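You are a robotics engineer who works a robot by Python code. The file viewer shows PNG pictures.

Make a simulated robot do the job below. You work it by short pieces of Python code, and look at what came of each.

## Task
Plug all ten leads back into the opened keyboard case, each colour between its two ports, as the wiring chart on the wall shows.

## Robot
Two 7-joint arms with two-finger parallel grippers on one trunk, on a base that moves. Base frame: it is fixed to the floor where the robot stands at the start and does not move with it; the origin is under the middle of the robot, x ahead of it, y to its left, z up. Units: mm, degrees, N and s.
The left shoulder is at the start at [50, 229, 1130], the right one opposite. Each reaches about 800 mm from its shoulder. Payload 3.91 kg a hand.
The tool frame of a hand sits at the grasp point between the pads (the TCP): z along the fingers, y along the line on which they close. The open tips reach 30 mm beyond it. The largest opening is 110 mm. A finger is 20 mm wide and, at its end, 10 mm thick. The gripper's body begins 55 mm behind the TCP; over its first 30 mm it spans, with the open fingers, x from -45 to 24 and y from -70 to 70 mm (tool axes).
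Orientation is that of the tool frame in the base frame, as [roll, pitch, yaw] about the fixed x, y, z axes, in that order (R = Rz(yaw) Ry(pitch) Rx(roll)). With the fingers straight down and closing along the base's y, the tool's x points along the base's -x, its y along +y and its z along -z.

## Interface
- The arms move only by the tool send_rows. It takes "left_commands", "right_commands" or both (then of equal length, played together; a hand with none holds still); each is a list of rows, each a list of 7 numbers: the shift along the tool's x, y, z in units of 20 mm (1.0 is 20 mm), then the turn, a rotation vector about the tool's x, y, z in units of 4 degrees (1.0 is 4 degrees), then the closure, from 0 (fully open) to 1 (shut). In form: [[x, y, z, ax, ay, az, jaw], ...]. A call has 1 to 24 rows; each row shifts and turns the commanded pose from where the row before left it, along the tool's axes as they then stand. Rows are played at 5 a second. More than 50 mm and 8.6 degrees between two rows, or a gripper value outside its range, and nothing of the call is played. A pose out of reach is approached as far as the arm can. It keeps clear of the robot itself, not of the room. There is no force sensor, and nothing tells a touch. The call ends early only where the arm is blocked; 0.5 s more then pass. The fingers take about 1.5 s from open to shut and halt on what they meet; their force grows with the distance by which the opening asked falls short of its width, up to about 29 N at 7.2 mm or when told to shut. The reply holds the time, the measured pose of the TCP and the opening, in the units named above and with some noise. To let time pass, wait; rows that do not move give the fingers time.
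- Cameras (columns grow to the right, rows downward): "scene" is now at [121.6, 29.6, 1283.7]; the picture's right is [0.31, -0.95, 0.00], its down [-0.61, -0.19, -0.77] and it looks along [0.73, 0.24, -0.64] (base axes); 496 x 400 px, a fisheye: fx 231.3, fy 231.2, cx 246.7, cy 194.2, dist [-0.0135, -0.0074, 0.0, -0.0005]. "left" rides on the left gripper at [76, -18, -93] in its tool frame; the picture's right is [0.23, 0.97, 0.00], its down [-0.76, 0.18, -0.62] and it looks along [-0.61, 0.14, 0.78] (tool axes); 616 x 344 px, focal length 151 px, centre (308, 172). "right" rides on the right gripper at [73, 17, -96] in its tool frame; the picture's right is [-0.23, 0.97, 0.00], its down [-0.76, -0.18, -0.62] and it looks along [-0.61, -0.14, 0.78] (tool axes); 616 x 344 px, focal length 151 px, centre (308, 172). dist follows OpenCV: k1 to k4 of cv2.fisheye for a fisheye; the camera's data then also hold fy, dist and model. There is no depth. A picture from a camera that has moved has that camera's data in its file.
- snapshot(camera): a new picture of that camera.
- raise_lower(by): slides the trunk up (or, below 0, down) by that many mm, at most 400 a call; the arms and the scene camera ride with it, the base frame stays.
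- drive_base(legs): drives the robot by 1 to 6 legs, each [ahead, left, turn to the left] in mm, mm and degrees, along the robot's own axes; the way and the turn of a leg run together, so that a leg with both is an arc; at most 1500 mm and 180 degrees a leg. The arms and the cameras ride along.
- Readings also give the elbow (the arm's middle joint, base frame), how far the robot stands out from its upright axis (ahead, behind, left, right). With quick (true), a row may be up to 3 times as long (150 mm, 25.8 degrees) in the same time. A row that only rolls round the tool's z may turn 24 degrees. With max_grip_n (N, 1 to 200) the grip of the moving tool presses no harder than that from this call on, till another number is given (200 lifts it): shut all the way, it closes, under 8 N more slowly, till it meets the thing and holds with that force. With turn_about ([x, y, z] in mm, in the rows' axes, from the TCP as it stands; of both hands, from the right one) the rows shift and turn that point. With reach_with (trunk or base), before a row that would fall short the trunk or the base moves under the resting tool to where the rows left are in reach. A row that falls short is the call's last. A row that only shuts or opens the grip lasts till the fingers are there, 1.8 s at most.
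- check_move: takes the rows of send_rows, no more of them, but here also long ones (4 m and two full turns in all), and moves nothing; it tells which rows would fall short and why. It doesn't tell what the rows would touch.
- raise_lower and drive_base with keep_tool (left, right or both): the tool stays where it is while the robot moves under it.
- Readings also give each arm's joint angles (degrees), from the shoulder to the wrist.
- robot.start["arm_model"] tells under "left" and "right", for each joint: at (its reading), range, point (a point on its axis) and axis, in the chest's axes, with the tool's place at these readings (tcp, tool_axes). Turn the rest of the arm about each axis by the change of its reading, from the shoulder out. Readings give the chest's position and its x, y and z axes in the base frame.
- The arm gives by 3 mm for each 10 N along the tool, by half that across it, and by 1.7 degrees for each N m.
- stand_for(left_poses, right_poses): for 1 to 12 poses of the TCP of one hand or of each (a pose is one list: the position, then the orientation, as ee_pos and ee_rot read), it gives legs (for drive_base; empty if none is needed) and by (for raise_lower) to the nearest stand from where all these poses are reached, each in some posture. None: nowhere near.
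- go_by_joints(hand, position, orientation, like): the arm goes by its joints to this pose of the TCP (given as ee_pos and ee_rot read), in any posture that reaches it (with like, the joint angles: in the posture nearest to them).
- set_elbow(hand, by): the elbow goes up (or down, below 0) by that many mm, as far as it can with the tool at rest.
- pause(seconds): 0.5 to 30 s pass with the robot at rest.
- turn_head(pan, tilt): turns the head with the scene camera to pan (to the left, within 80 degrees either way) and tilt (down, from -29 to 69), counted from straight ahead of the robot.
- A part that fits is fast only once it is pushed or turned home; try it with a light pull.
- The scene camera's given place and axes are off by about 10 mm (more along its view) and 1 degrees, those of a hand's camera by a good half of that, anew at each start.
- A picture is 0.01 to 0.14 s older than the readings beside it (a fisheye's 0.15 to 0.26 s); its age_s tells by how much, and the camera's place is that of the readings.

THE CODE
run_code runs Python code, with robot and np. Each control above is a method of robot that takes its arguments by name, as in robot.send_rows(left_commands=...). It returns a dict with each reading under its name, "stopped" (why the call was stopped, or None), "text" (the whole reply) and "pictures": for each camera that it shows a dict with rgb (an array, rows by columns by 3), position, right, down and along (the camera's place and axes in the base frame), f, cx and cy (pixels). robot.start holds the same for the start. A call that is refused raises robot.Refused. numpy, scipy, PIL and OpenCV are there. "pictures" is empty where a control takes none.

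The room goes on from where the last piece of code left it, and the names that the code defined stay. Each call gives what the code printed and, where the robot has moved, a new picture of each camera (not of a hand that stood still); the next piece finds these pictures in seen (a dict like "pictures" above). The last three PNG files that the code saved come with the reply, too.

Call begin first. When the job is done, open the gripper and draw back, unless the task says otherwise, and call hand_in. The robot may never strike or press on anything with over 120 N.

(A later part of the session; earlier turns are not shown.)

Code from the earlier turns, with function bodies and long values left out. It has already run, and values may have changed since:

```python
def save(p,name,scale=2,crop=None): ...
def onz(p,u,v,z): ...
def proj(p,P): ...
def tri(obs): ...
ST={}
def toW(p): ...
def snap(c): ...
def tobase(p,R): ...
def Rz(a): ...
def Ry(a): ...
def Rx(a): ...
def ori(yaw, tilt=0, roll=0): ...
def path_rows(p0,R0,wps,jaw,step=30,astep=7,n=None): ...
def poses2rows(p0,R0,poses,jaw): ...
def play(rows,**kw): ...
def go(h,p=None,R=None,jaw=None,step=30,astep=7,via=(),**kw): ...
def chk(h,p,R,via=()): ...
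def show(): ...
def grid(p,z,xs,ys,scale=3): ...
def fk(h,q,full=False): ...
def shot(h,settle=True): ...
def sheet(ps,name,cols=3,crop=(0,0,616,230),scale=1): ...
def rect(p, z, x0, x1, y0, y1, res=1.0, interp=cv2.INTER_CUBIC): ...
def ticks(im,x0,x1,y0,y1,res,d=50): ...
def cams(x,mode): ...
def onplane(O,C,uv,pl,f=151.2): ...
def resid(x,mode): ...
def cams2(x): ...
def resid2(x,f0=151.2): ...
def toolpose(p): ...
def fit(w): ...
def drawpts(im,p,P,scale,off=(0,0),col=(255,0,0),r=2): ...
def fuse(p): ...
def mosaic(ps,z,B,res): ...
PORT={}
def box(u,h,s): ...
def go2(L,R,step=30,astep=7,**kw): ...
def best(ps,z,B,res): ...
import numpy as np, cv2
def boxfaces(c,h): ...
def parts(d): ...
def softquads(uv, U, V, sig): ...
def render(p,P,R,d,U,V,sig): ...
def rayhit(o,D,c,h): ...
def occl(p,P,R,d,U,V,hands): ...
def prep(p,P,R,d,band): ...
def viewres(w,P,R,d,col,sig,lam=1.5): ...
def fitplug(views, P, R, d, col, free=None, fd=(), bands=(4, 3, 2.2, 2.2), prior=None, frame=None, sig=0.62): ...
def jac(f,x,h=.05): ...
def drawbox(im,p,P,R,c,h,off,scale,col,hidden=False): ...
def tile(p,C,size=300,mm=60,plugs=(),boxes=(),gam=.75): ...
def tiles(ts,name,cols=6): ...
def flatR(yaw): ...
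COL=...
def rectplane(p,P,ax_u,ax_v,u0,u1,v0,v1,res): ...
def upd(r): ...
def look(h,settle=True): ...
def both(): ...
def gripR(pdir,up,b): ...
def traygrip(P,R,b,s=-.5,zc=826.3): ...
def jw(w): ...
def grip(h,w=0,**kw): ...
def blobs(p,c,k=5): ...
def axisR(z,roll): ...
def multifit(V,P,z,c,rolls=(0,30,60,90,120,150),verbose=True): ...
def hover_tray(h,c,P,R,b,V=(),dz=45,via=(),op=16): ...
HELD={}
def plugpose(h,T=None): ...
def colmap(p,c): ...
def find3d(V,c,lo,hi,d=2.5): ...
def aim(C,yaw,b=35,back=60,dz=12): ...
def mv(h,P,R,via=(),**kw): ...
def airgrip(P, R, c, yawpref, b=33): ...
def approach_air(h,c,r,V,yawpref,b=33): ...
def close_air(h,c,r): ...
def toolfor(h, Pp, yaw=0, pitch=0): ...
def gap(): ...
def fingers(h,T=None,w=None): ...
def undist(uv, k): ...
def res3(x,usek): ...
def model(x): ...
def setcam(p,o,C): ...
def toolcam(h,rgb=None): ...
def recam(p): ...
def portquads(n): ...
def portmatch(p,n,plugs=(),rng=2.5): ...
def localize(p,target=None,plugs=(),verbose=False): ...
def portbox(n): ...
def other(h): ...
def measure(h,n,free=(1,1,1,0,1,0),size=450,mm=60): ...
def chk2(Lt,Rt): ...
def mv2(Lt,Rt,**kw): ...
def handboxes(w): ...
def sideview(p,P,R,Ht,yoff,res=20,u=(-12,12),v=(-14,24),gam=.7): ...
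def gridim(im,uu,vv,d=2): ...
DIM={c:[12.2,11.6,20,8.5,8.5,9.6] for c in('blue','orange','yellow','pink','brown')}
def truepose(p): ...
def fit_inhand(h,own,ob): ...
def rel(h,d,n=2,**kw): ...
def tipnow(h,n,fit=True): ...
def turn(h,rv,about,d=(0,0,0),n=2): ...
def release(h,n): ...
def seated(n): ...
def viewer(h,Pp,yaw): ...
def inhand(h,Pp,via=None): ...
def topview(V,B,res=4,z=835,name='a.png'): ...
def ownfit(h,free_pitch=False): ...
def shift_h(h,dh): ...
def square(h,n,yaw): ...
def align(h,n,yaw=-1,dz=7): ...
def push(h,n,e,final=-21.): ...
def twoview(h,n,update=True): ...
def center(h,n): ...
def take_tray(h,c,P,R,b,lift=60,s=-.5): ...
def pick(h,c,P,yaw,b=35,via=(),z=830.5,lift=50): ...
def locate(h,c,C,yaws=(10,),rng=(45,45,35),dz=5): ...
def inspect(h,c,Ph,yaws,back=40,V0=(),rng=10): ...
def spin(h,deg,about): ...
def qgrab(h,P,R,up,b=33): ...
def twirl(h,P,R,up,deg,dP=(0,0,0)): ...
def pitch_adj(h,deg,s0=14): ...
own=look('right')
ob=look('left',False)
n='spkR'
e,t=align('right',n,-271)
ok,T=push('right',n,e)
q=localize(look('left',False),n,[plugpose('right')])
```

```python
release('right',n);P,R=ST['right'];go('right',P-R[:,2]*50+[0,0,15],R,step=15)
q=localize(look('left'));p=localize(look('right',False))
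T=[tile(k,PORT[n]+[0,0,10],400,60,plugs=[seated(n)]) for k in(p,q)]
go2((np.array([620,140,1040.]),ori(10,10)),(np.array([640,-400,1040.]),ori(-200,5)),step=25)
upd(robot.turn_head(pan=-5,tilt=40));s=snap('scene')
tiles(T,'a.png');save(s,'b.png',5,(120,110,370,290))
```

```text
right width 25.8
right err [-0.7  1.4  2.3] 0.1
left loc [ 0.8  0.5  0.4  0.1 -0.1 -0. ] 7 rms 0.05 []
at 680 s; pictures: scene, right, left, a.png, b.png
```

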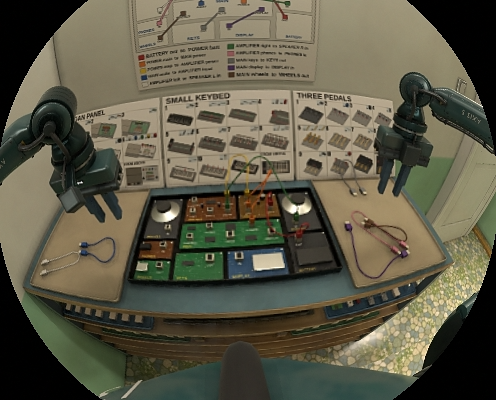

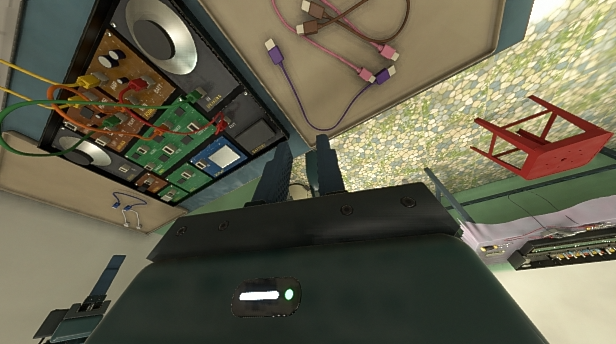

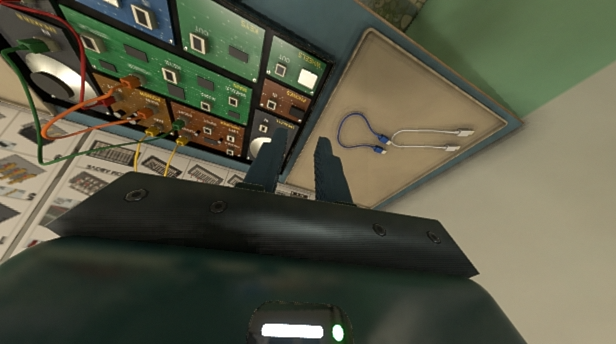

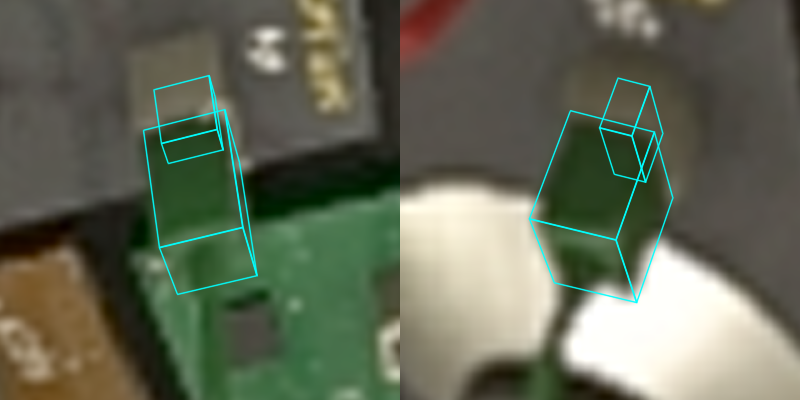

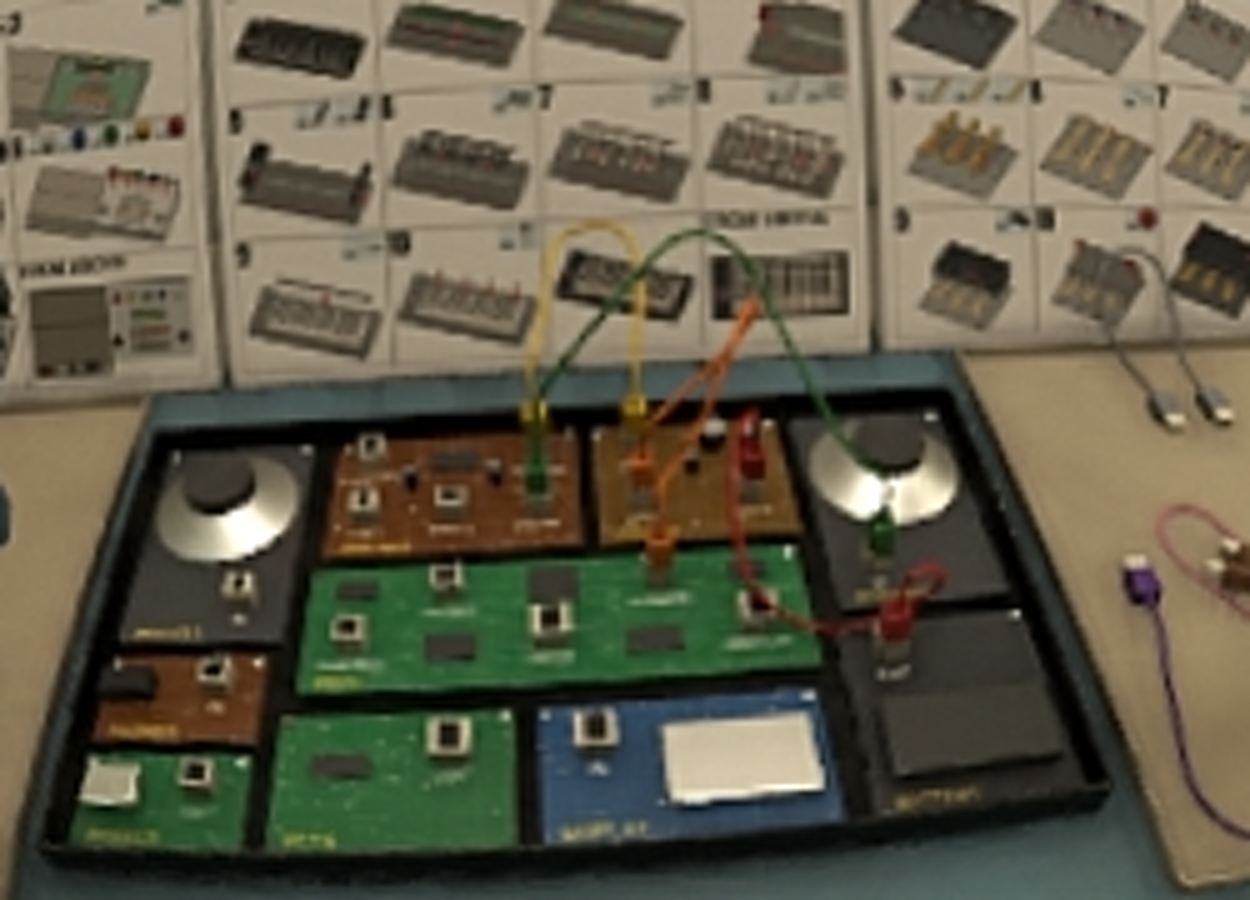

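```python
V=[]
for P,R in[([600,330,960],ori(180,-10)),([620,400,940],ori(230,-30))]:
    mv('left',P,R,jaw=jw(30));V.append(look('left'));print(ST['left_e'].round(),ST['r']['stands out'])
topview(V[::-1],(530,780,230,540),3)
```

```text
left err [1.2 1.8 0.1] 0.3
[ 295.  459. 1135.] [523.0, 295.0, 598.0, 562.0]
[ 291.  457. 1133.] [523.0, 295.0, 599.0, 562.0]
at 688 s; pictures: scene, left, a.png
```

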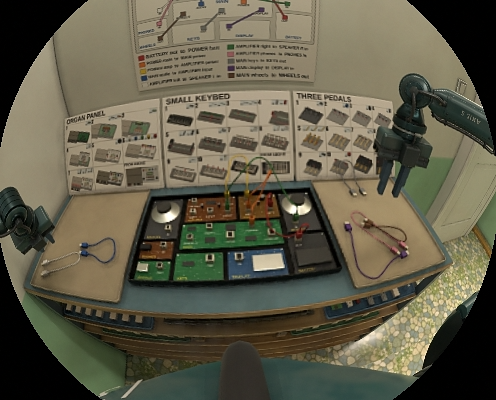

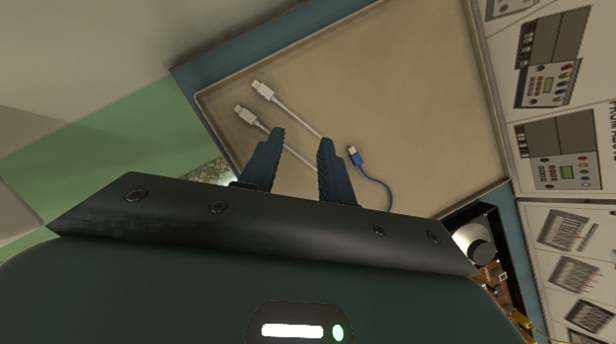

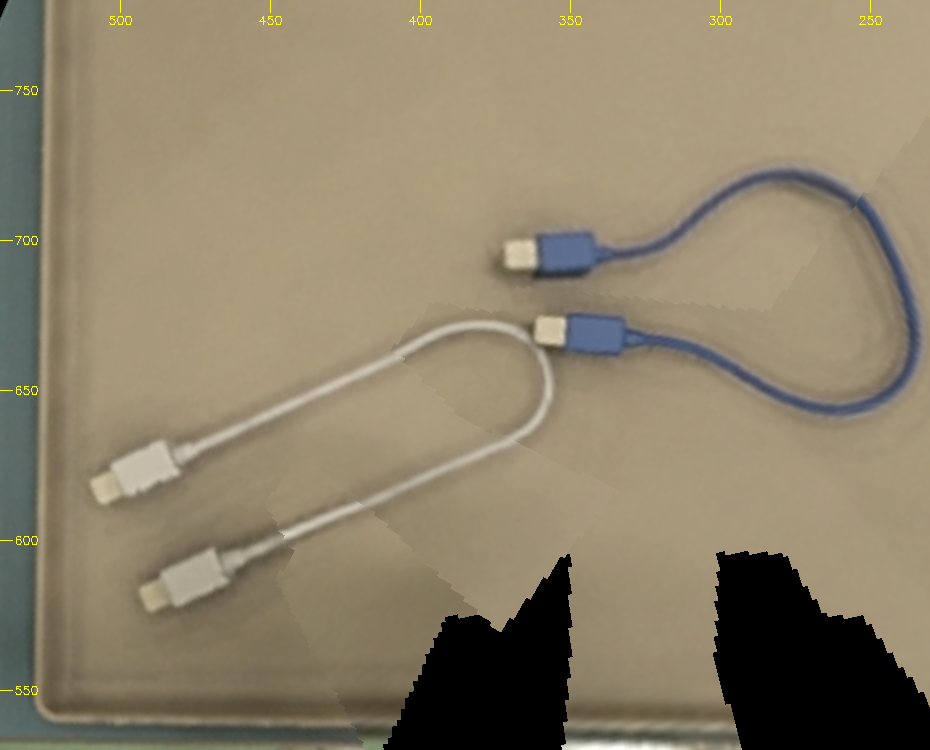

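```python
c='white'
r=fitplug(V,[624,491,830.5],flatR(115),DIM[c],COL[c],free=[1,1,0,0,0,1]);print(r[0].round(1),r[1][:,2].round(2),r[3])
for b in(35,42):
    G=traygrip(r[0],r[1],b);print(b,chk('left',*G,via=[([620,440,930],ori(265,-42)),(G[0]+[0,0,45],G[1])])['text'])
print(ST['left_q'])
```

```text
[624.  491.4 830.5] [-0.41  0.91  0.  ] 6.644104493183623
35 every row is in reach
42 every row is in reach
[  82.6   89.3  -88.   119.3 -122.8   81.1   84.1]
at 688 s; pictures: scene
```

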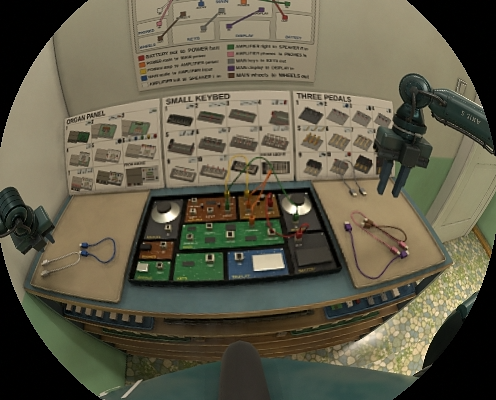

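```python
T=pick('left',c,r[0],np.degrees(np.arctan2(r[1][1,2],r[1][0,2])),b=36,via=[([620,440,930],ori(265,-42))])
show()
mv('left',[630,420,1010],ori(260,-45),step=15)
mv('left',[640,360,1200],ori(190,-40),step=20)
upd(robot.turn_head(pan=0,tilt=30))
mv('left',[660,-10,1330],ori(90,-45),via=[([660,200,1310],ori(120,-45))],step=25)
upd(robot.pause(seconds=1));s=snap('scene');tiles(T+[tile(s,np.array([660,30,1030.]),400,200)],'a.png')
```

```text
plug [624.  491.9 830.5] [-0.41  0.91  0.  ] 5.0 [  75.5   62.8  -92.6   82.8 -133.4  112.8  132.6] [ 418.  416. 1091.]
at [-0.7  0.1 -0.4]
left width 11.9
[-7.2  0.  27. ]
ownfit [-6.79 -0.   27.23] [-7.19  0.   27.  ] 6.7
left [631.3 475.5 901.8] z [-0.34  0.74 -0.58] x [-0.25  0.53  0.81] w 11.9 q [  75.2   63.3  -91.3   83.2 -133.7  113.7  132.1] elb [ 417.  419. 1093.]
right [ 639.7 -401.2 1038.9] z [-0.08  0.03 -1.  ] x [ 0.94 -0.34 -0.09] w 25.8 q [ 128.7   60.6 -122.5  102.5  -67.7   91.3   56.4] elb [ 403. -570. 1229.]
chest [ 215.8  -78.5 1133.9] t 696.6
left err [-0.8  1.6 -3.1] 0.2
at 709 s; pictures: scene, left, a.png
```

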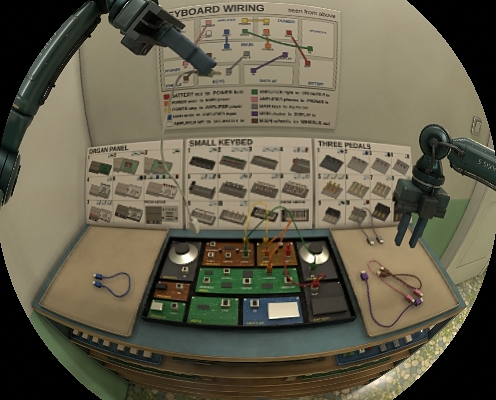

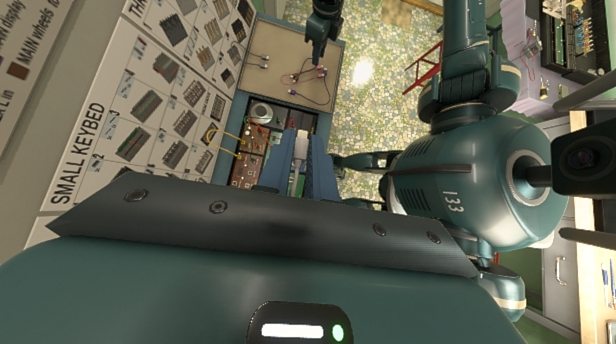

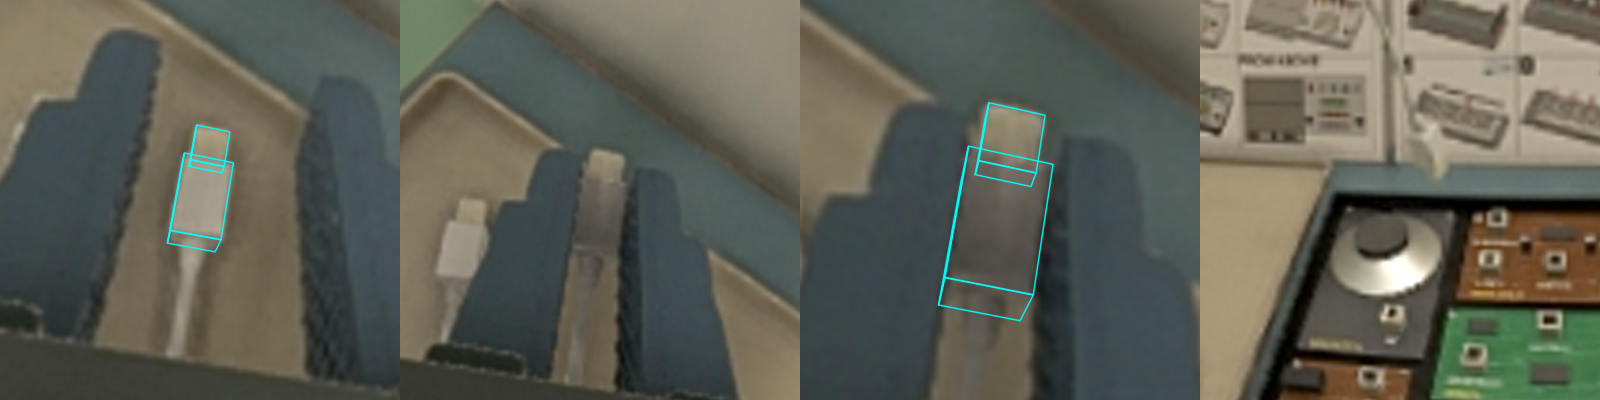

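```python
C=onz(s,194,223,1035);print(C)
mv('left',[650,-70,1235],ori(90,-45),step=15);upd(robot.pause(seconds=1));s=snap('scene')
C=np.array([652,-30,940.])
mv('right',[600,-250,1040],ori(-60,10),via=[([620,-350,1040],ori(-130,5))],jaw=jw(90))
V=[]
for y in(45,5,-20):
    if mv('right',*aim(C,y,back=55,dz=60),jaw=jw(90)): V.append(look('right'))
tiles([tile(p,C,450,150) for p in V+[s]],'a.png')
```

```text
[ 703.14926913   23.72558202 1035.        ]
right err [-1.4  1.8  0.9] 0.5
right err [ 2.4  0.3 -3. ] 0.1
at 727 s; pictures: scene, right, left, a.png
```

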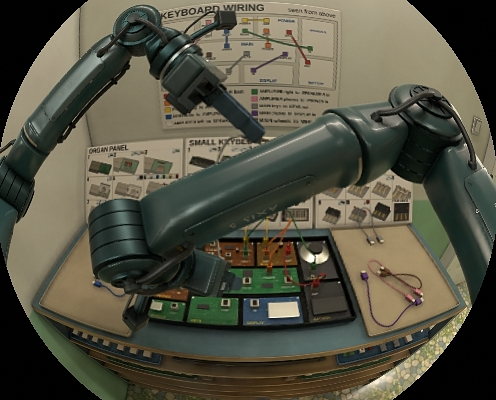

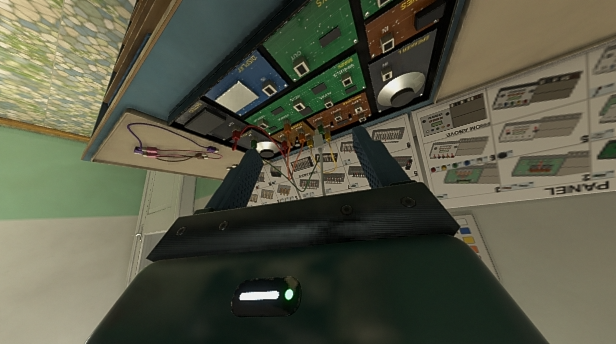

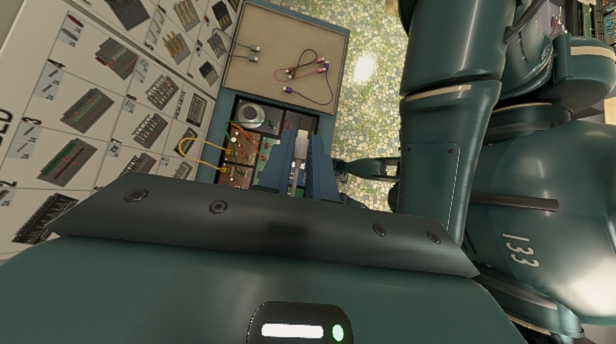

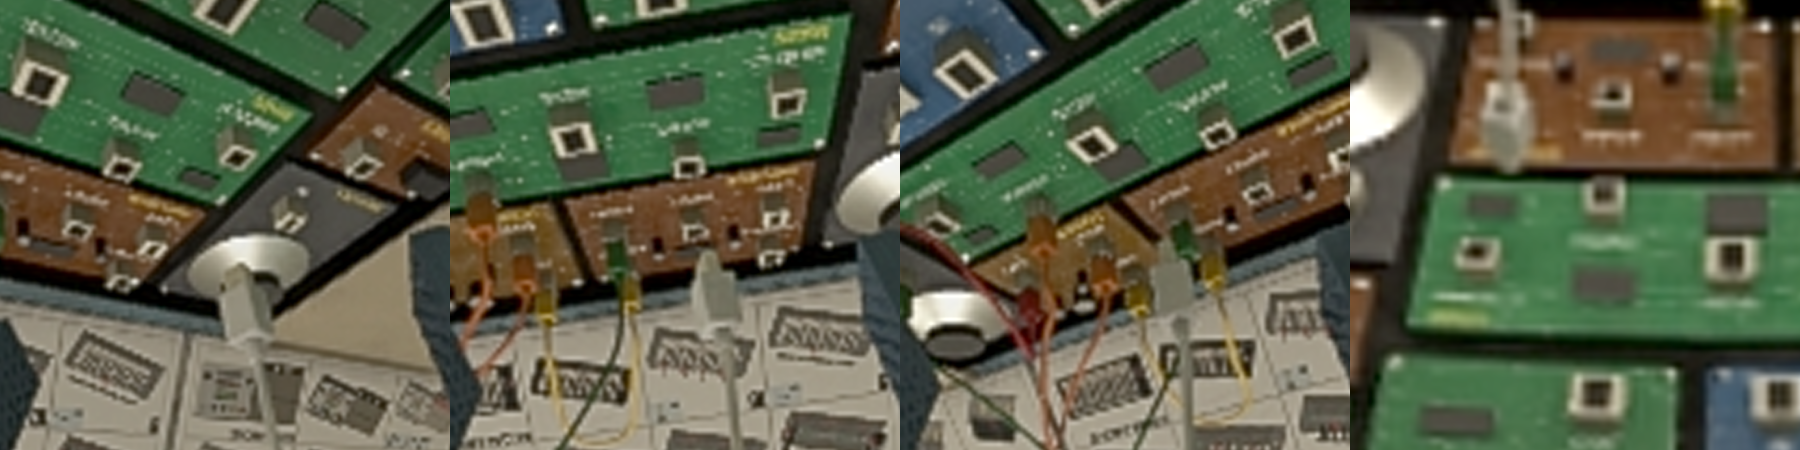

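```python
def untile(p,C,size,mm,x,y):
    uv=proj(p,C)[0];r=max(10,int(mm/2*p['f']/max(np.dot(C-p['position'],p['along']) if p.get('model')!='fisheye' else np.linalg.norm(C-p['position']),30)));off=np.round(uv).astype(int)-r;sc=size/(2*r)
    return (p,*(np.array([x+.5,y+.5])/sc-.5+off))
Ph,e=tri([untile(V[0],C,450,150,246,318),untile(V[1],C,450,150,264,302),untile(V[2],C,450,150,272,288)]);print(Ph,e)
mv('left',ST['left'][0]-[0,0,30],ST['left'][1],step=10);Ph=Ph-[0,0,30]
V=[]
for y in(-20,15,50):
    if mv('right',*aim(Ph,y,back=30,dz=55),jaw=jw(90)): V.append(look('right'))
COL['white']=(150,148,135)
r=multifit(V,Ph,[0,0,-1],c)
tiles([tile(p,r[0],350,60,plugs=[r[:3]]) for p in V]+[tile(p,r[0],350,60) for p in V],'a.png',3)
```

```text
[660.21537112 -20.53592933 965.06805327] [array([ 0.2, -1.6]), array([0.1, 0.1]), array([0.5, 1.5])]
right err [1.2 1.1 1.6] 0.2
right err [ 1.6 -1.3  0.3] 0.4
[661.2 -20.  934.7] z [ 0.1  -0.05 -0.99] x [ 0.95 -0.3   0.11] 11.4
[661.2 -20.  934.7] z [ 0.1  -0.05 -0.99] x [ 0.95 -0.3   0.11] 11.4
[661.2 -20.  934.7] z [ 0.09 -0.05 -0.99] x [-0.32 -0.95  0.02] 11.96
[661.2 -20.  934.7] z [ 0.09 -0.05 -0.99] x [-0.32 -0.95  0.02] 11.98
[662.4 -20.9 934.9] z [ 0.18 -0.12 -0.98] x [-0.67 -0.74 -0.03] 14.5
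[662.2 -20.6 934.7] z [ 0.15 -0.09 -0.98] x [ 0.68 -0.72  0.17] 15.23
at 733 s; pictures: scene, right, left, a.png
```

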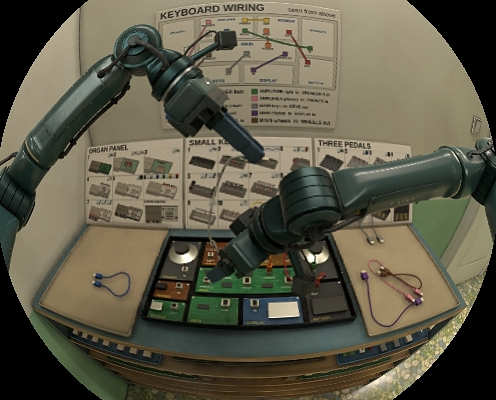

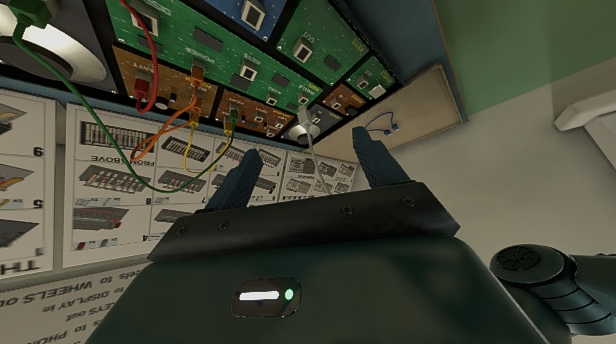

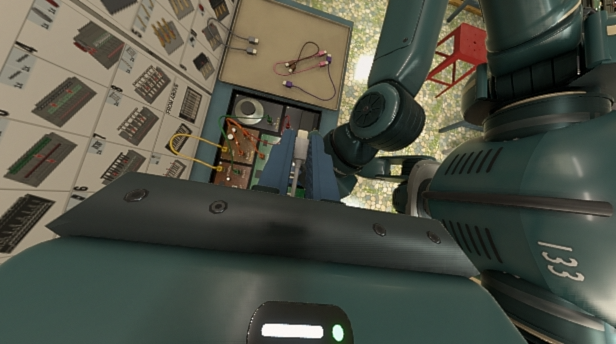

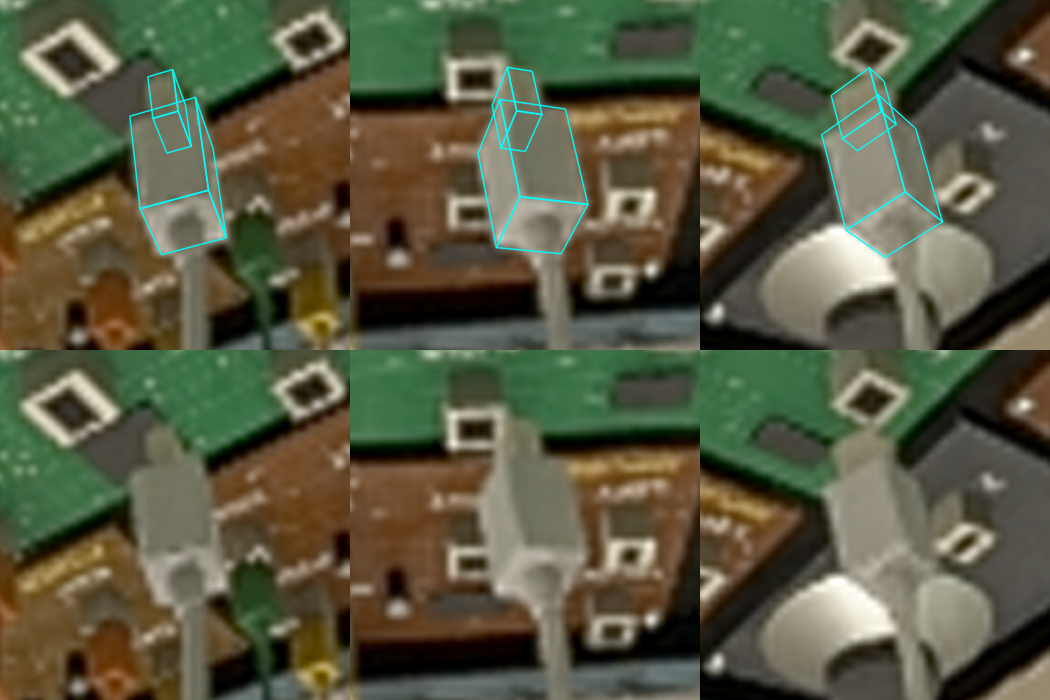

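```python
mv('right',*aim(r[0],15,back=45,dz=30))
r2,T=approach_air('right',c,r,V,-15);T.append(close_air('right',c,r2));p=look('right',False);T.append(tile(p,plugpose('right')[0],400,60));tiles(T,'a.png');show();print(gap())
```

```text
yaw -18
moved [-0.2 -0.1  0.2] 13.1
in hand [ 2.1 -1.2 25.8] 11.2
right width 11.3
left [ 652.7  -70.1 1205.8] z [-0.01 -0.7  -0.71] x [-0.   -0.71  0.7 ] w 11.7 q [ 99.8  31.  -64.2  93.3 -62.   78.2 -20.1] elb [ 534.  294. 1190.]
right [646.7 -16.3 956.4] z [ 0.61 -0.19 -0.77] x [-0.74  0.21 -0.64] w 11.3 q [ 106.6   -5.8 -109.1  100.  -110.6   88.6  -56. ] elb [ 561. -257. 1214.]
chest [ 216.   -78.9 1132.9] t 740.7
255.0
at 741 s; pictures: scene, right, a.png
```

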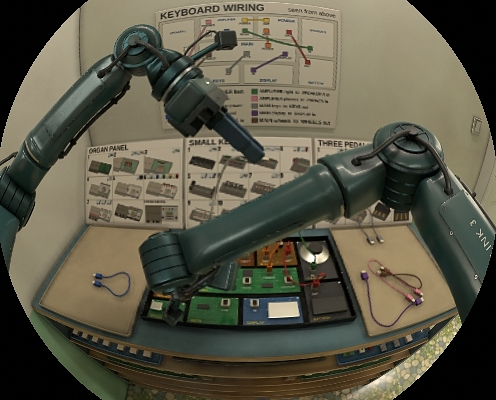

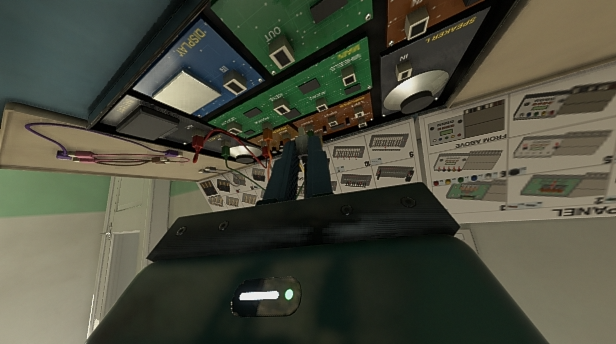

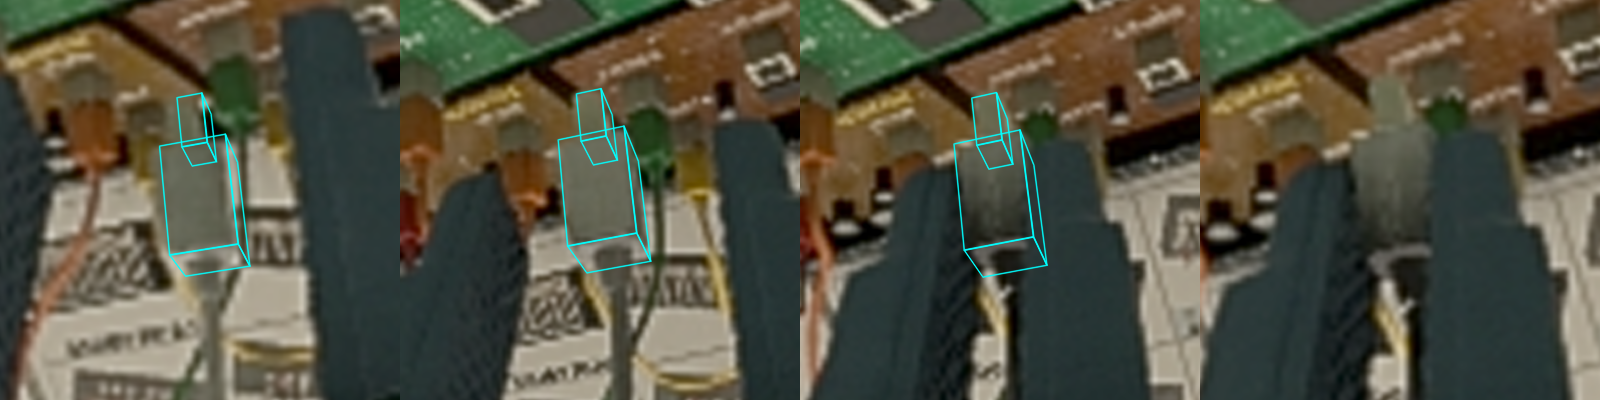

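```python
C=np.array([675,-50,990.])
mv2(([650,60,1190],ori(90,-45)),toolfor('right',[665,-40,970],-5),step=15);print(gap())
mv2(([650,150,1130],ori(90,-45)),toolfor('right',C,0),step=20);print(gap())
R0=ori(90,-45);P0=np.array([650,150,1130.])
mv('left',P0-[0,0,60],R0@Rz(-180),via=[(P0-[0,0,20*k],R0@Rz(-60*k)) for k in(1,2)]);print(gap(),ST['left_q'])
mv('left',*toolfor('left',C+[-85,155,-20],232));print(gap())
own=look('right');ob=look('left',False)
T=fit_inhand('right',own,ob);tiles(T,'a.png')
```

```text
214.0
219.0
left err [ 0.  -0.9 -2.7] 0.3
188.0 [ 92.3  68.9 -80.7 102.5 -49.2  75.4 122.4]
left err [ 0.  -0.5  2.7] 0.4
177.0
right loc [ 0.1 -0.1 -0.6 -0.   0.  -0.1] 7 rms 0.05 []
left loc [ 0.4 -0.6 -0.1 -0.   0.   0.1] 6 rms 0.09 []
g [ 1.95 -0.24 26.85] was [ 2.1  0.  25.8] b 33.8 cost 13.4
at 753 s; pictures: scene, right, left, a.png
```

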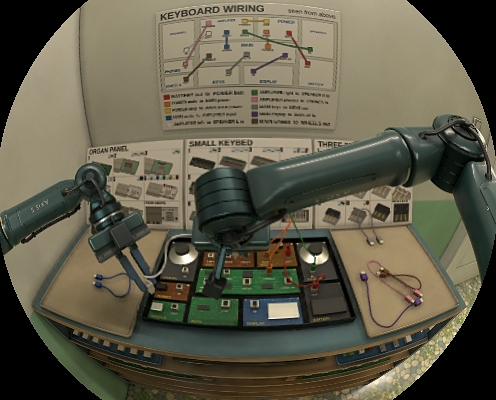

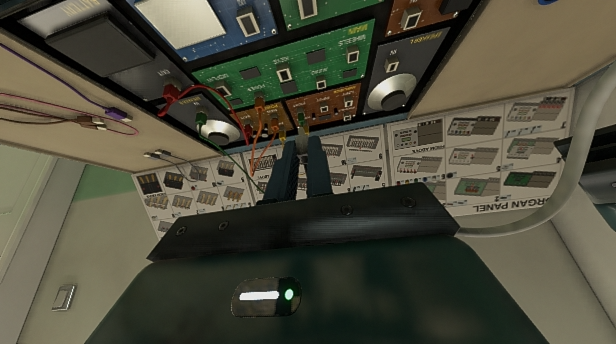

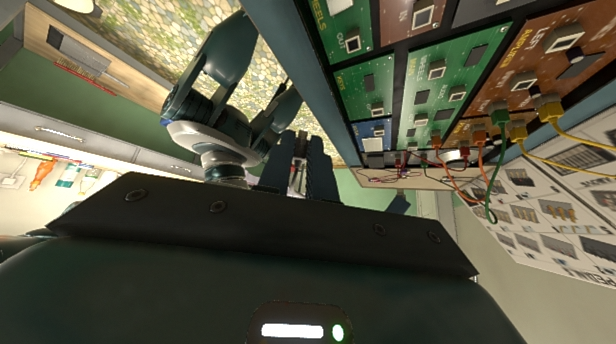

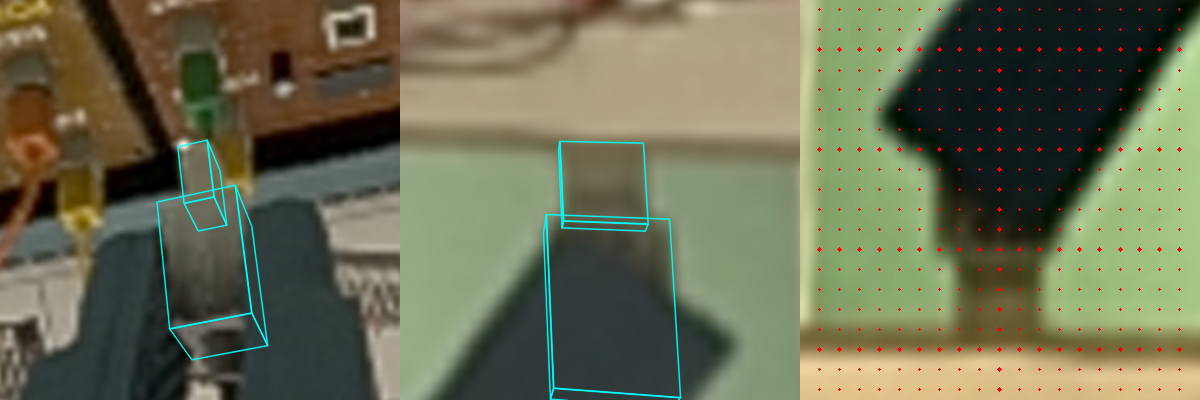

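```python
n='amp_left'
mv2(toolfor('left',[700,190,1000],255),toolfor('right',[730,20,980],-1),step=20);print(gap())
mv2(toolfor('left',[750,190,990],262),toolfor('right',[795,25,915],-1),step=15);print(gap())
e,t=align('right',n);ok,T=push('right',n,e);print(ok)
q=localize(look('left',False),n,[plugpose('right')]);tiles([t]+T+[tile(q,PORT[n]+[0,0,8],400,60)],'a.png')
```

```text
173.0
186.0
right loc [-0.3 -0.6 -0.4  0.   0.  -0.1] 4 rms 0.05 []
tip-port [-0.96 -1.18  7.53] axis [-0.007 -0.008 -1.   ] slip [-0.   0.2 -0.1]
right loc [-0.3 -1.1  0.4 -0.  -0.  -0. ] 4 rms 0.05 []
tip-port [ 0.02 -0.16  6.41] axis [-0.007 -0.007 -1.   ] slip [0.  0.2 0. ]
right loc [-0.6 -0.9  0.4 -0.   0.  -0. ] 3 rms 0.05 []
tip-port [0.17 0.91 1.61] axis [-0.008 -0.008 -1.   ] 
right loc [ 0.1 -0.9 -0.4 -0.  -0.  -0. ] 4 rms 0.04 []
tip-port [ 0.43 -0.03 -2.69] axis [-0.004 -0.007 -1.   ] slip [-0.   0.2 -0. ]
cmd -12 right loc [-0.4 -0.6  0.5 -0.  -0.  -0. ] 3 rms 0.04 []
tip-port [ 0.45 -0.05 -5.81] axis [ 0.006 -0.006 -1.   ] slip [-0.  -0.2 -0. ]
cmd -17 right loc [-0.2 -0.9  0.4 -0.  -0.  -0.1] 4 rms 0.05 []
tip-port [  0.34  -0.07 -10.07] axis [ 0.005 -0.006 -1.   ] slip [-0.1 -0.1 -0.2]
cmd -21.0 right loc [-0.4 -0.2  1.2  0.  -0.  -0.1] 4 rms 0.07 []
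tip-port [  0.4   -0.06 -10.33] axis [ 0.01  -0.006 -1.   ] slip [ 0.1 -2.2  0.3]
right loc [-0.5 -1.3  0.6 -0.  -0.  -0. ] 3 rms 0.05 []
tip-port [  0.41  -0.07 -10.17] axis [-0.002 -0.009 -1.   ] 
True
left loc [-0.  -0.3  0.2 -0.   0.   0. ] 2 rms 0.15 []
at 769 s; pictures: scene, right, left, a.png
```

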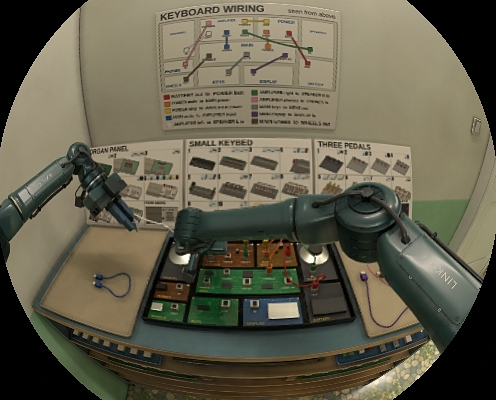

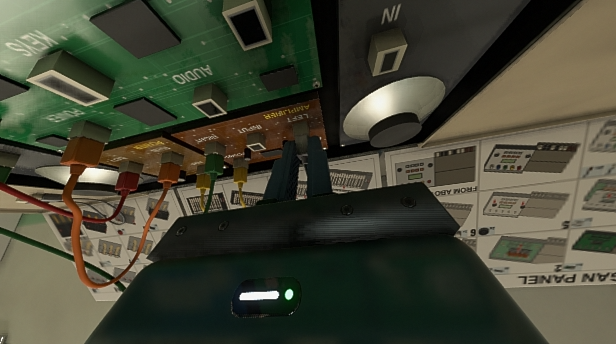

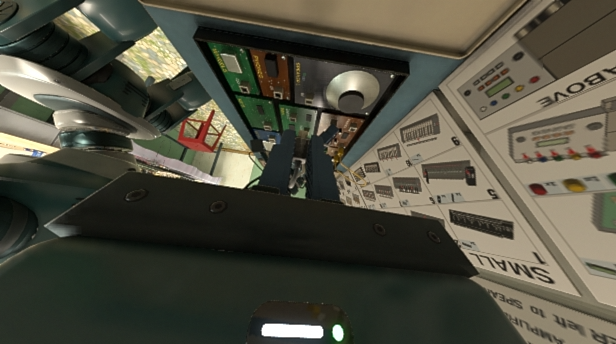

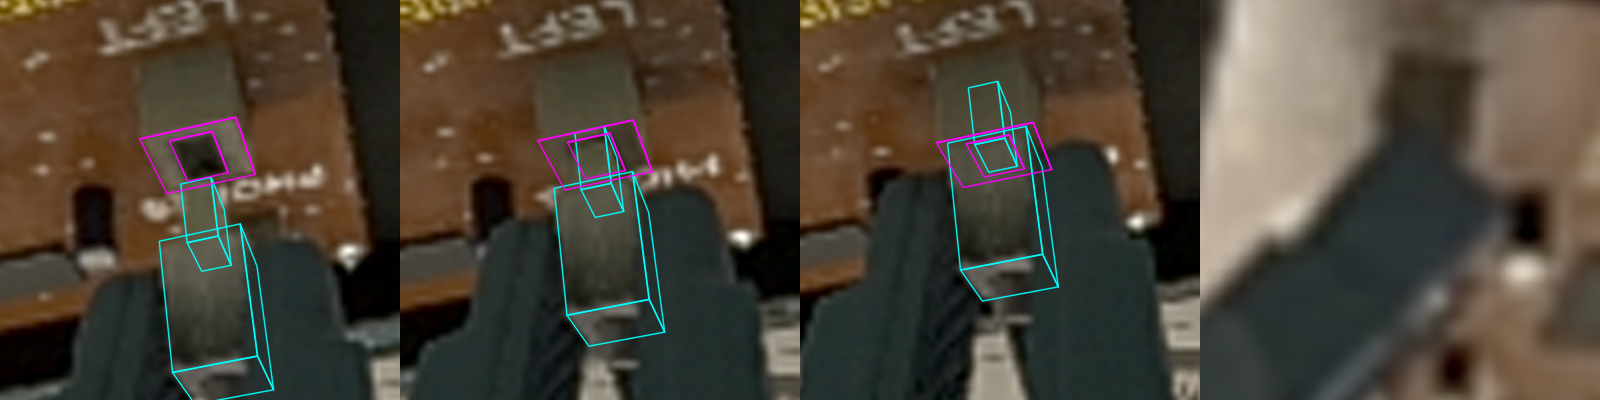

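```python
release('right',n);P,R=ST['right'];go('right',P-R[:,2]*70+[0,0,10],R,step=15)
mv('right',*viewer('right',[640,-20,975],0),step=20)
n='spkL'
mv('left',*toolfor('left',[744,92,890],269),via=[toolfor('left',[744,110,980],269)],step=15)
own=look('left');ob=look('right',False);g0=(HELD['left']['g'].copy(),HELD['left']['R'].copy())
T=fit_inhand('left',own,ob);tiles(T+[tile(ob,plugpose('left')[0],400,50)],'a.png')
```

```text
right width 25.6
right err [-1.9  1.1  1.5] 0.1
right err [2.6 0.1 0.9] 0.2
left loc [ 0.  -0.6  0.3 -0.  -0.   0. ] 4 rms 0.11 []
right loc [ 0. -0.  0.  0. -0. -0.] 7 rms 0.04 []
g [-6.45 -0.26 27.68] was [-6.8 -0.  27.2] b 38.2 cost 10.9
at 778 s; pictures: scene, right, left, a.png
```

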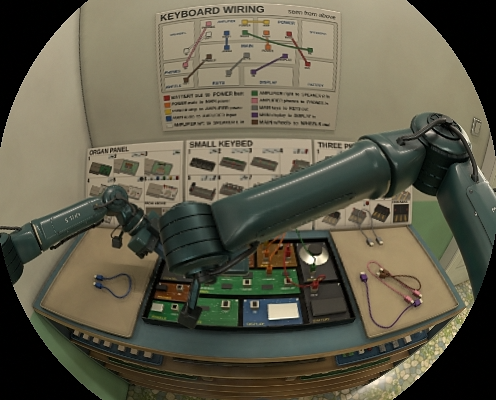

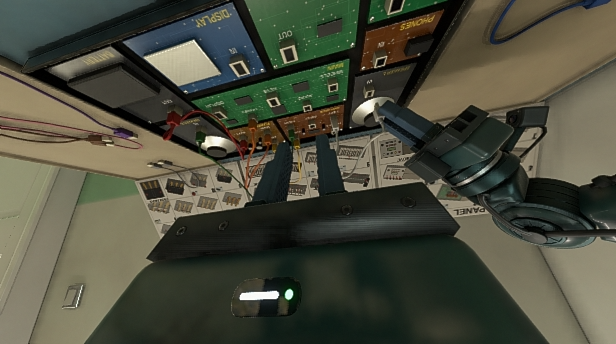

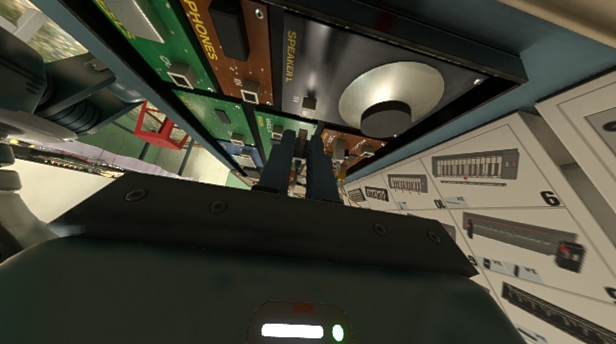

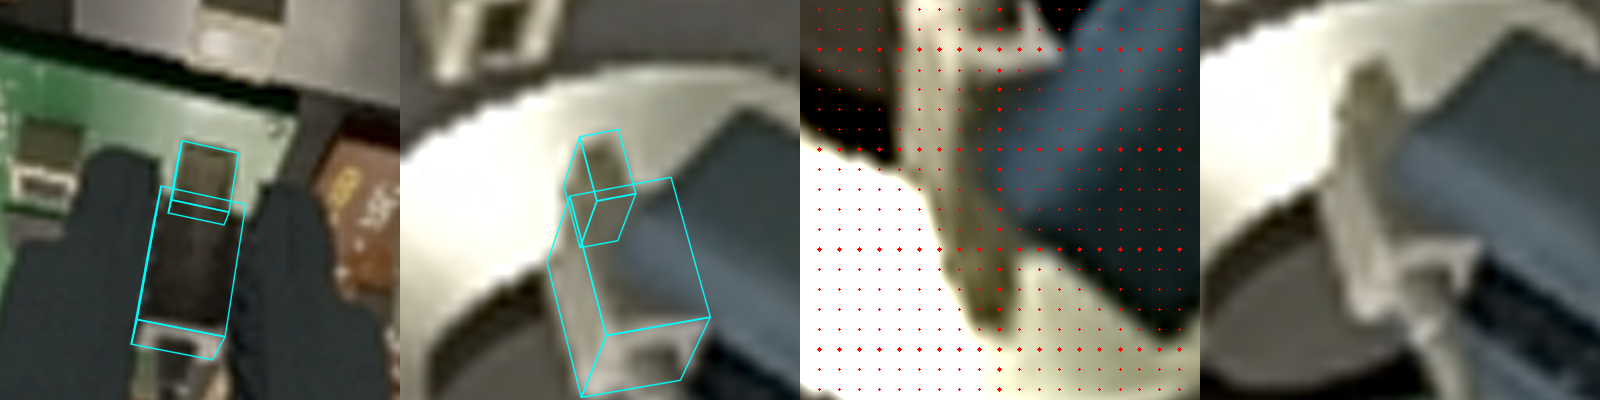

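```python
HELD['left']['g']=(HELD['left']['g']+g0[0])/2;pitch_adj('left',-1.1,0)
e,t=align('left',n,269);ok,T=push('left',n,e);print(ok)
q=localize(look('right',False),n,[plugpose('left')]);tiles([t]+T+[tile(q,PORT[n]+[0,0,8],400,60)],'a.png')
```

```text
left loc [ 0.6 -0.7  0.5 -0.1 -0.   0.1] 3 rms 0.1 []
tip-port [ 0.48 -1.48  7.11] axis [ 0.001  0.005 -1.   ] slip [-0.1  0.  -0.1]
left loc [ 0.  -0.1  0.1 -0.  -0.   0. ] 3 rms 0.08 []
tip-port [-0.42  0.45  7.31] axis [ 0.002  0.004 -1.   ] slip [-0.2  0.1 -0.1]
left loc [ 0.2 -0.4  0.5 -0.  -0.   0.1] 3 rms 0.11 []
tip-port [ 0.62 -0.71  7.3 ] axis [ 0.002  0.004 -1.   ] slip [-0.2  0.  -0.1]
left loc [-0.  -0.9  0.5 -0.   0.   0. ] 3 rms 0.1 []
tip-port [-0.37  0.58  7.33] axis [ 0.002  0.004 -1.   ] slip [-0.2  0.1 -0.1]
left loc [-0.1 -0.3 -0.1 -0.  -0.   0. ] 3 rms 0.11 []
tip-port [ 0.38 -0.14  1.44] axis [ 0.001  0.004 -1.   ] 
left loc [ 0.4 -0.1 -0.2  0.  -0.   0. ] 3 rms 0.09 []
tip-port [ 0.33  0.3  -3.89] axis [ 0.002  0.003 -1.   ] slip [-0.2  0.1 -0.1]
cmd -12 left loc [-0.2 -0.6  0.4 -0.   0.  -0. ] 3 rms 0.17 []
tip-port [ 0.58  0.58 -5.83] axis [ 0.003 -0.004 -1.   ] slip [-0.2  0.1 -0.1]
cmd -17 left loc [-0.1 -0.6  0.7 -0.1 -0.  -0. ] 3 rms 0.14 []
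tip-port [  0.48   0.51 -10.25] axis [ 0.006 -0.004 -1.   ] slip [-0.1  0.1 -0.2]
cmd -21.0 left loc [-0.1 -0.3  0.7 -0.1 -0.  -0. ] 3 rms 0.14 []
tip-port [  0.42   0.25 -10.45] axis [ 0.007 -0.01  -1.   ] slip [-0.2  0.1 -0.2]
left loc [-0.1 -0.5  0.7 -0.1 -0.  -0. ] 3 rms 0.11 []
tip-port [  0.51   0.51 -10.38] axis [ 0.002  0.004 -1.   ] 
True
right loc [-0.2 -0.6  0.2 -0.   0.  -0. ] 6 rms 0.05 []
at 791 s; pictures: scene, left, a.png
```

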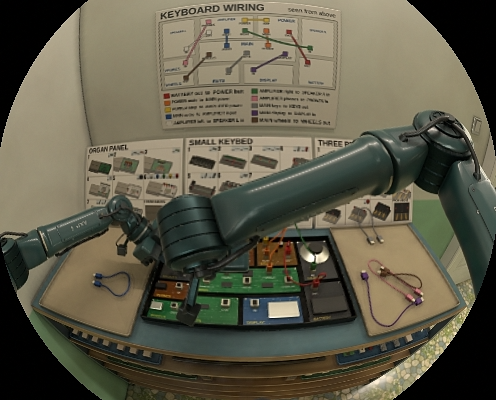

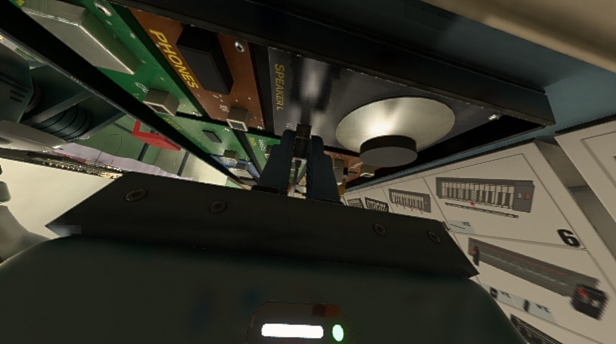

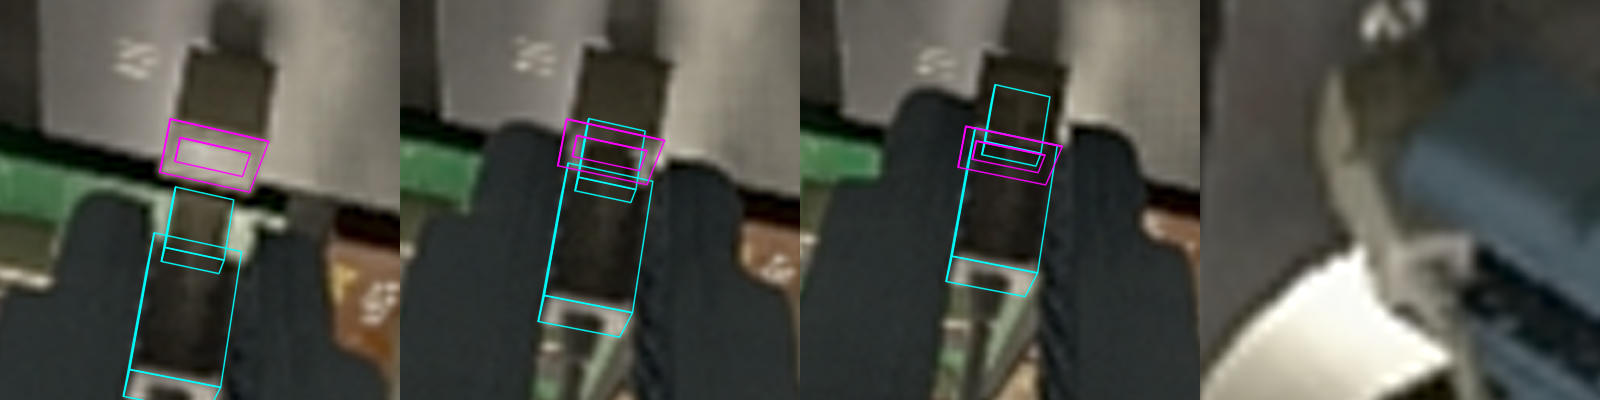

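```python
release('left',n);P,R=ST['left'];go('left',P-R[:,2]*50+[0,0,15],R,step=15)
p=localize(look('left'));q=localize(look('right',False))
T=[tile(k,PORT[m]+[0,0,10],350,60,plugs=[seated(m)]) for k,m in((p,'spkL'),(q,'spkL'),(q,'amp_left'))]+[tile(q,np.array([780,50,920.]),350,250)]
go('right',[600,-250,1040],ori(10,25),jaw=jw(60))
c='blue';V=[]
mv('left',[690,290,930],ori(255,-30),jaw=jw(30));V.append(look('left'))
r=fitplug(V,[696,351,830.5],flatR(90),DIM[c],COL[c],free=[1,1,0,0,0,1]);print(r[0].round(1),r[1][:,2].round(2),r[3])
tiles(T+[tile(V[0],r[0],350,150,plugs=[r[:3]])],'a.png')
```

```text
left width 25.5
left loc [ 0.1 -0.9  0.4 -0.1  0.   0. ] 4 rms 0.1 []
right loc [-0.3 -0.6  0.1 -0.   0.  -0. ] 6 rms 0.05 []
right err [-1.  -3.6 -1.4] 0.4
[696.2 350.8 830.5] [-0.04  1.    0.  ] 5.536247045769944
at 800 s; pictures: scene, right, left, a.png
```

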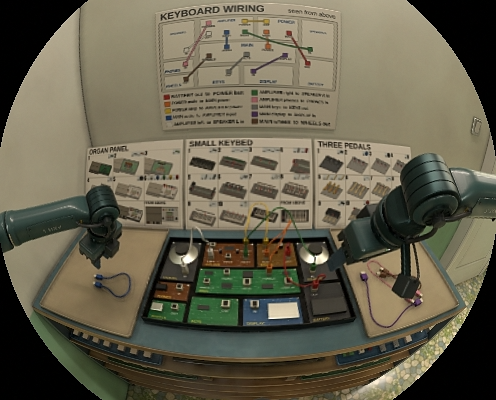

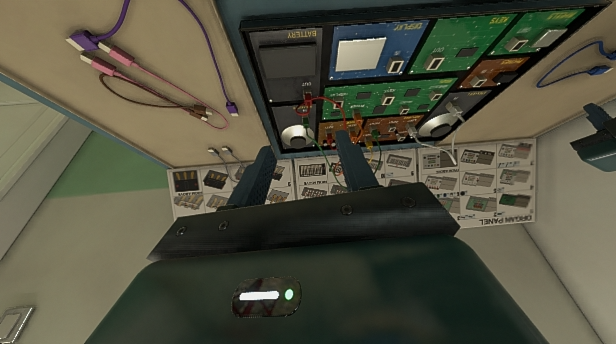

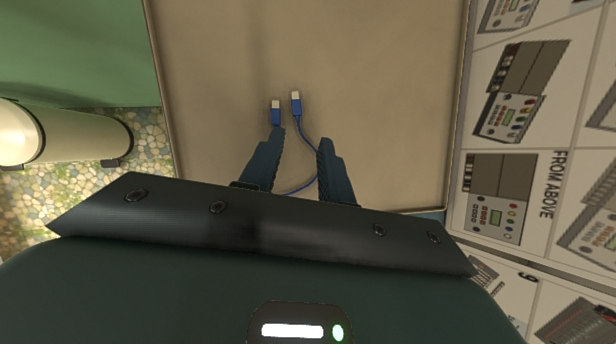

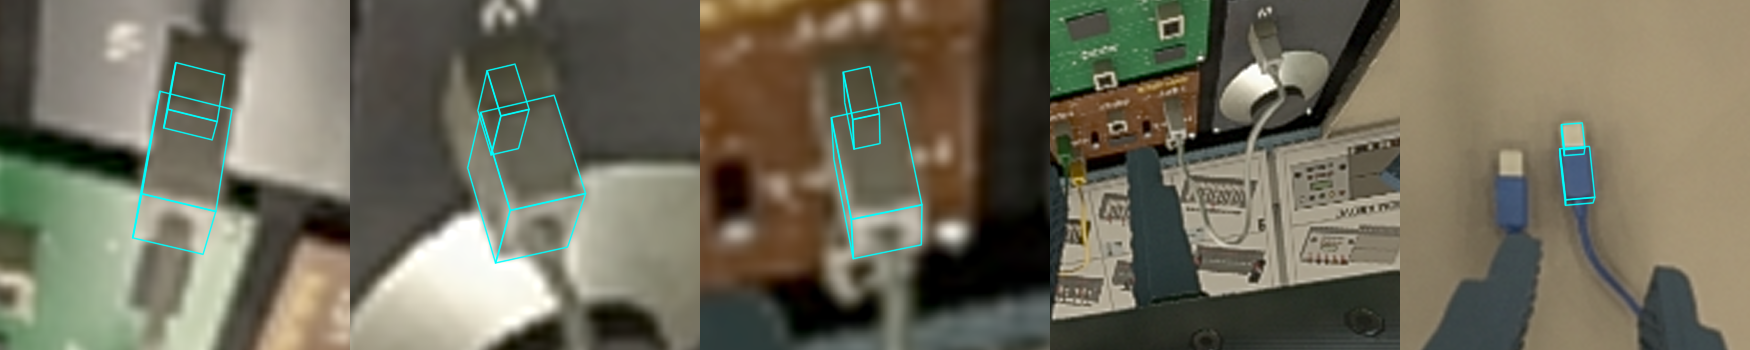

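```python
def pick(h,c,P,yaw,b=35,via=(),z=830.5,lift=50,op=16):
    H=hover_tray(h,c,np.array([P[0],P[1],z]),flatR(yaw),b,via=via,op=op)
    T=[tile(H[2],H[0],300,100,plugs=[(H[0],H[1],DIM[c])])]
    take_tray(h,c,H[0],H[1],b,lift=lift);T.append(cv2.resize(ownfit(h),(300,300)));return T
T=pick('left',c,r[0],92,b=35,op=8)
mv('left',[670,340,1030],ori(240,-45),step=15)
mv('left',[650,320,1200],ori(180,-40),step=20)
mv('left',[650,-60,1290],ori(90,-45),via=[([650,180,1280],ori(120,-45))],step=25)
upd(robot.pause(seconds=1))
Ph,T2,V0=locate('right',c,[652,-20,1035],(45,5),rng=(45,45,30));tiles(T+T2,'a.png')
```

```text
plug [696.3 350.4 830.5] [-0.03  1.    0.  ] 5.0 [  89.5   45.6 -113.7   91.2 -126.8  108.7  139.5] [ 491.  359. 1126.]
at [ 1.1  0.1 -1.1]
left width 11.7
[-5.6  0.  27.4]
ownfit [-5.27  0.   27.57] [-5.57  0.   27.4 ] 5.7
left err [2.1 2.  0.6] 0.4
left err [ 0.7  2.8 -0.1] 0.4
found [ 647.    -5.  1037.5] -0.76
at 823 s; pictures: scene, right, left, a.png
```

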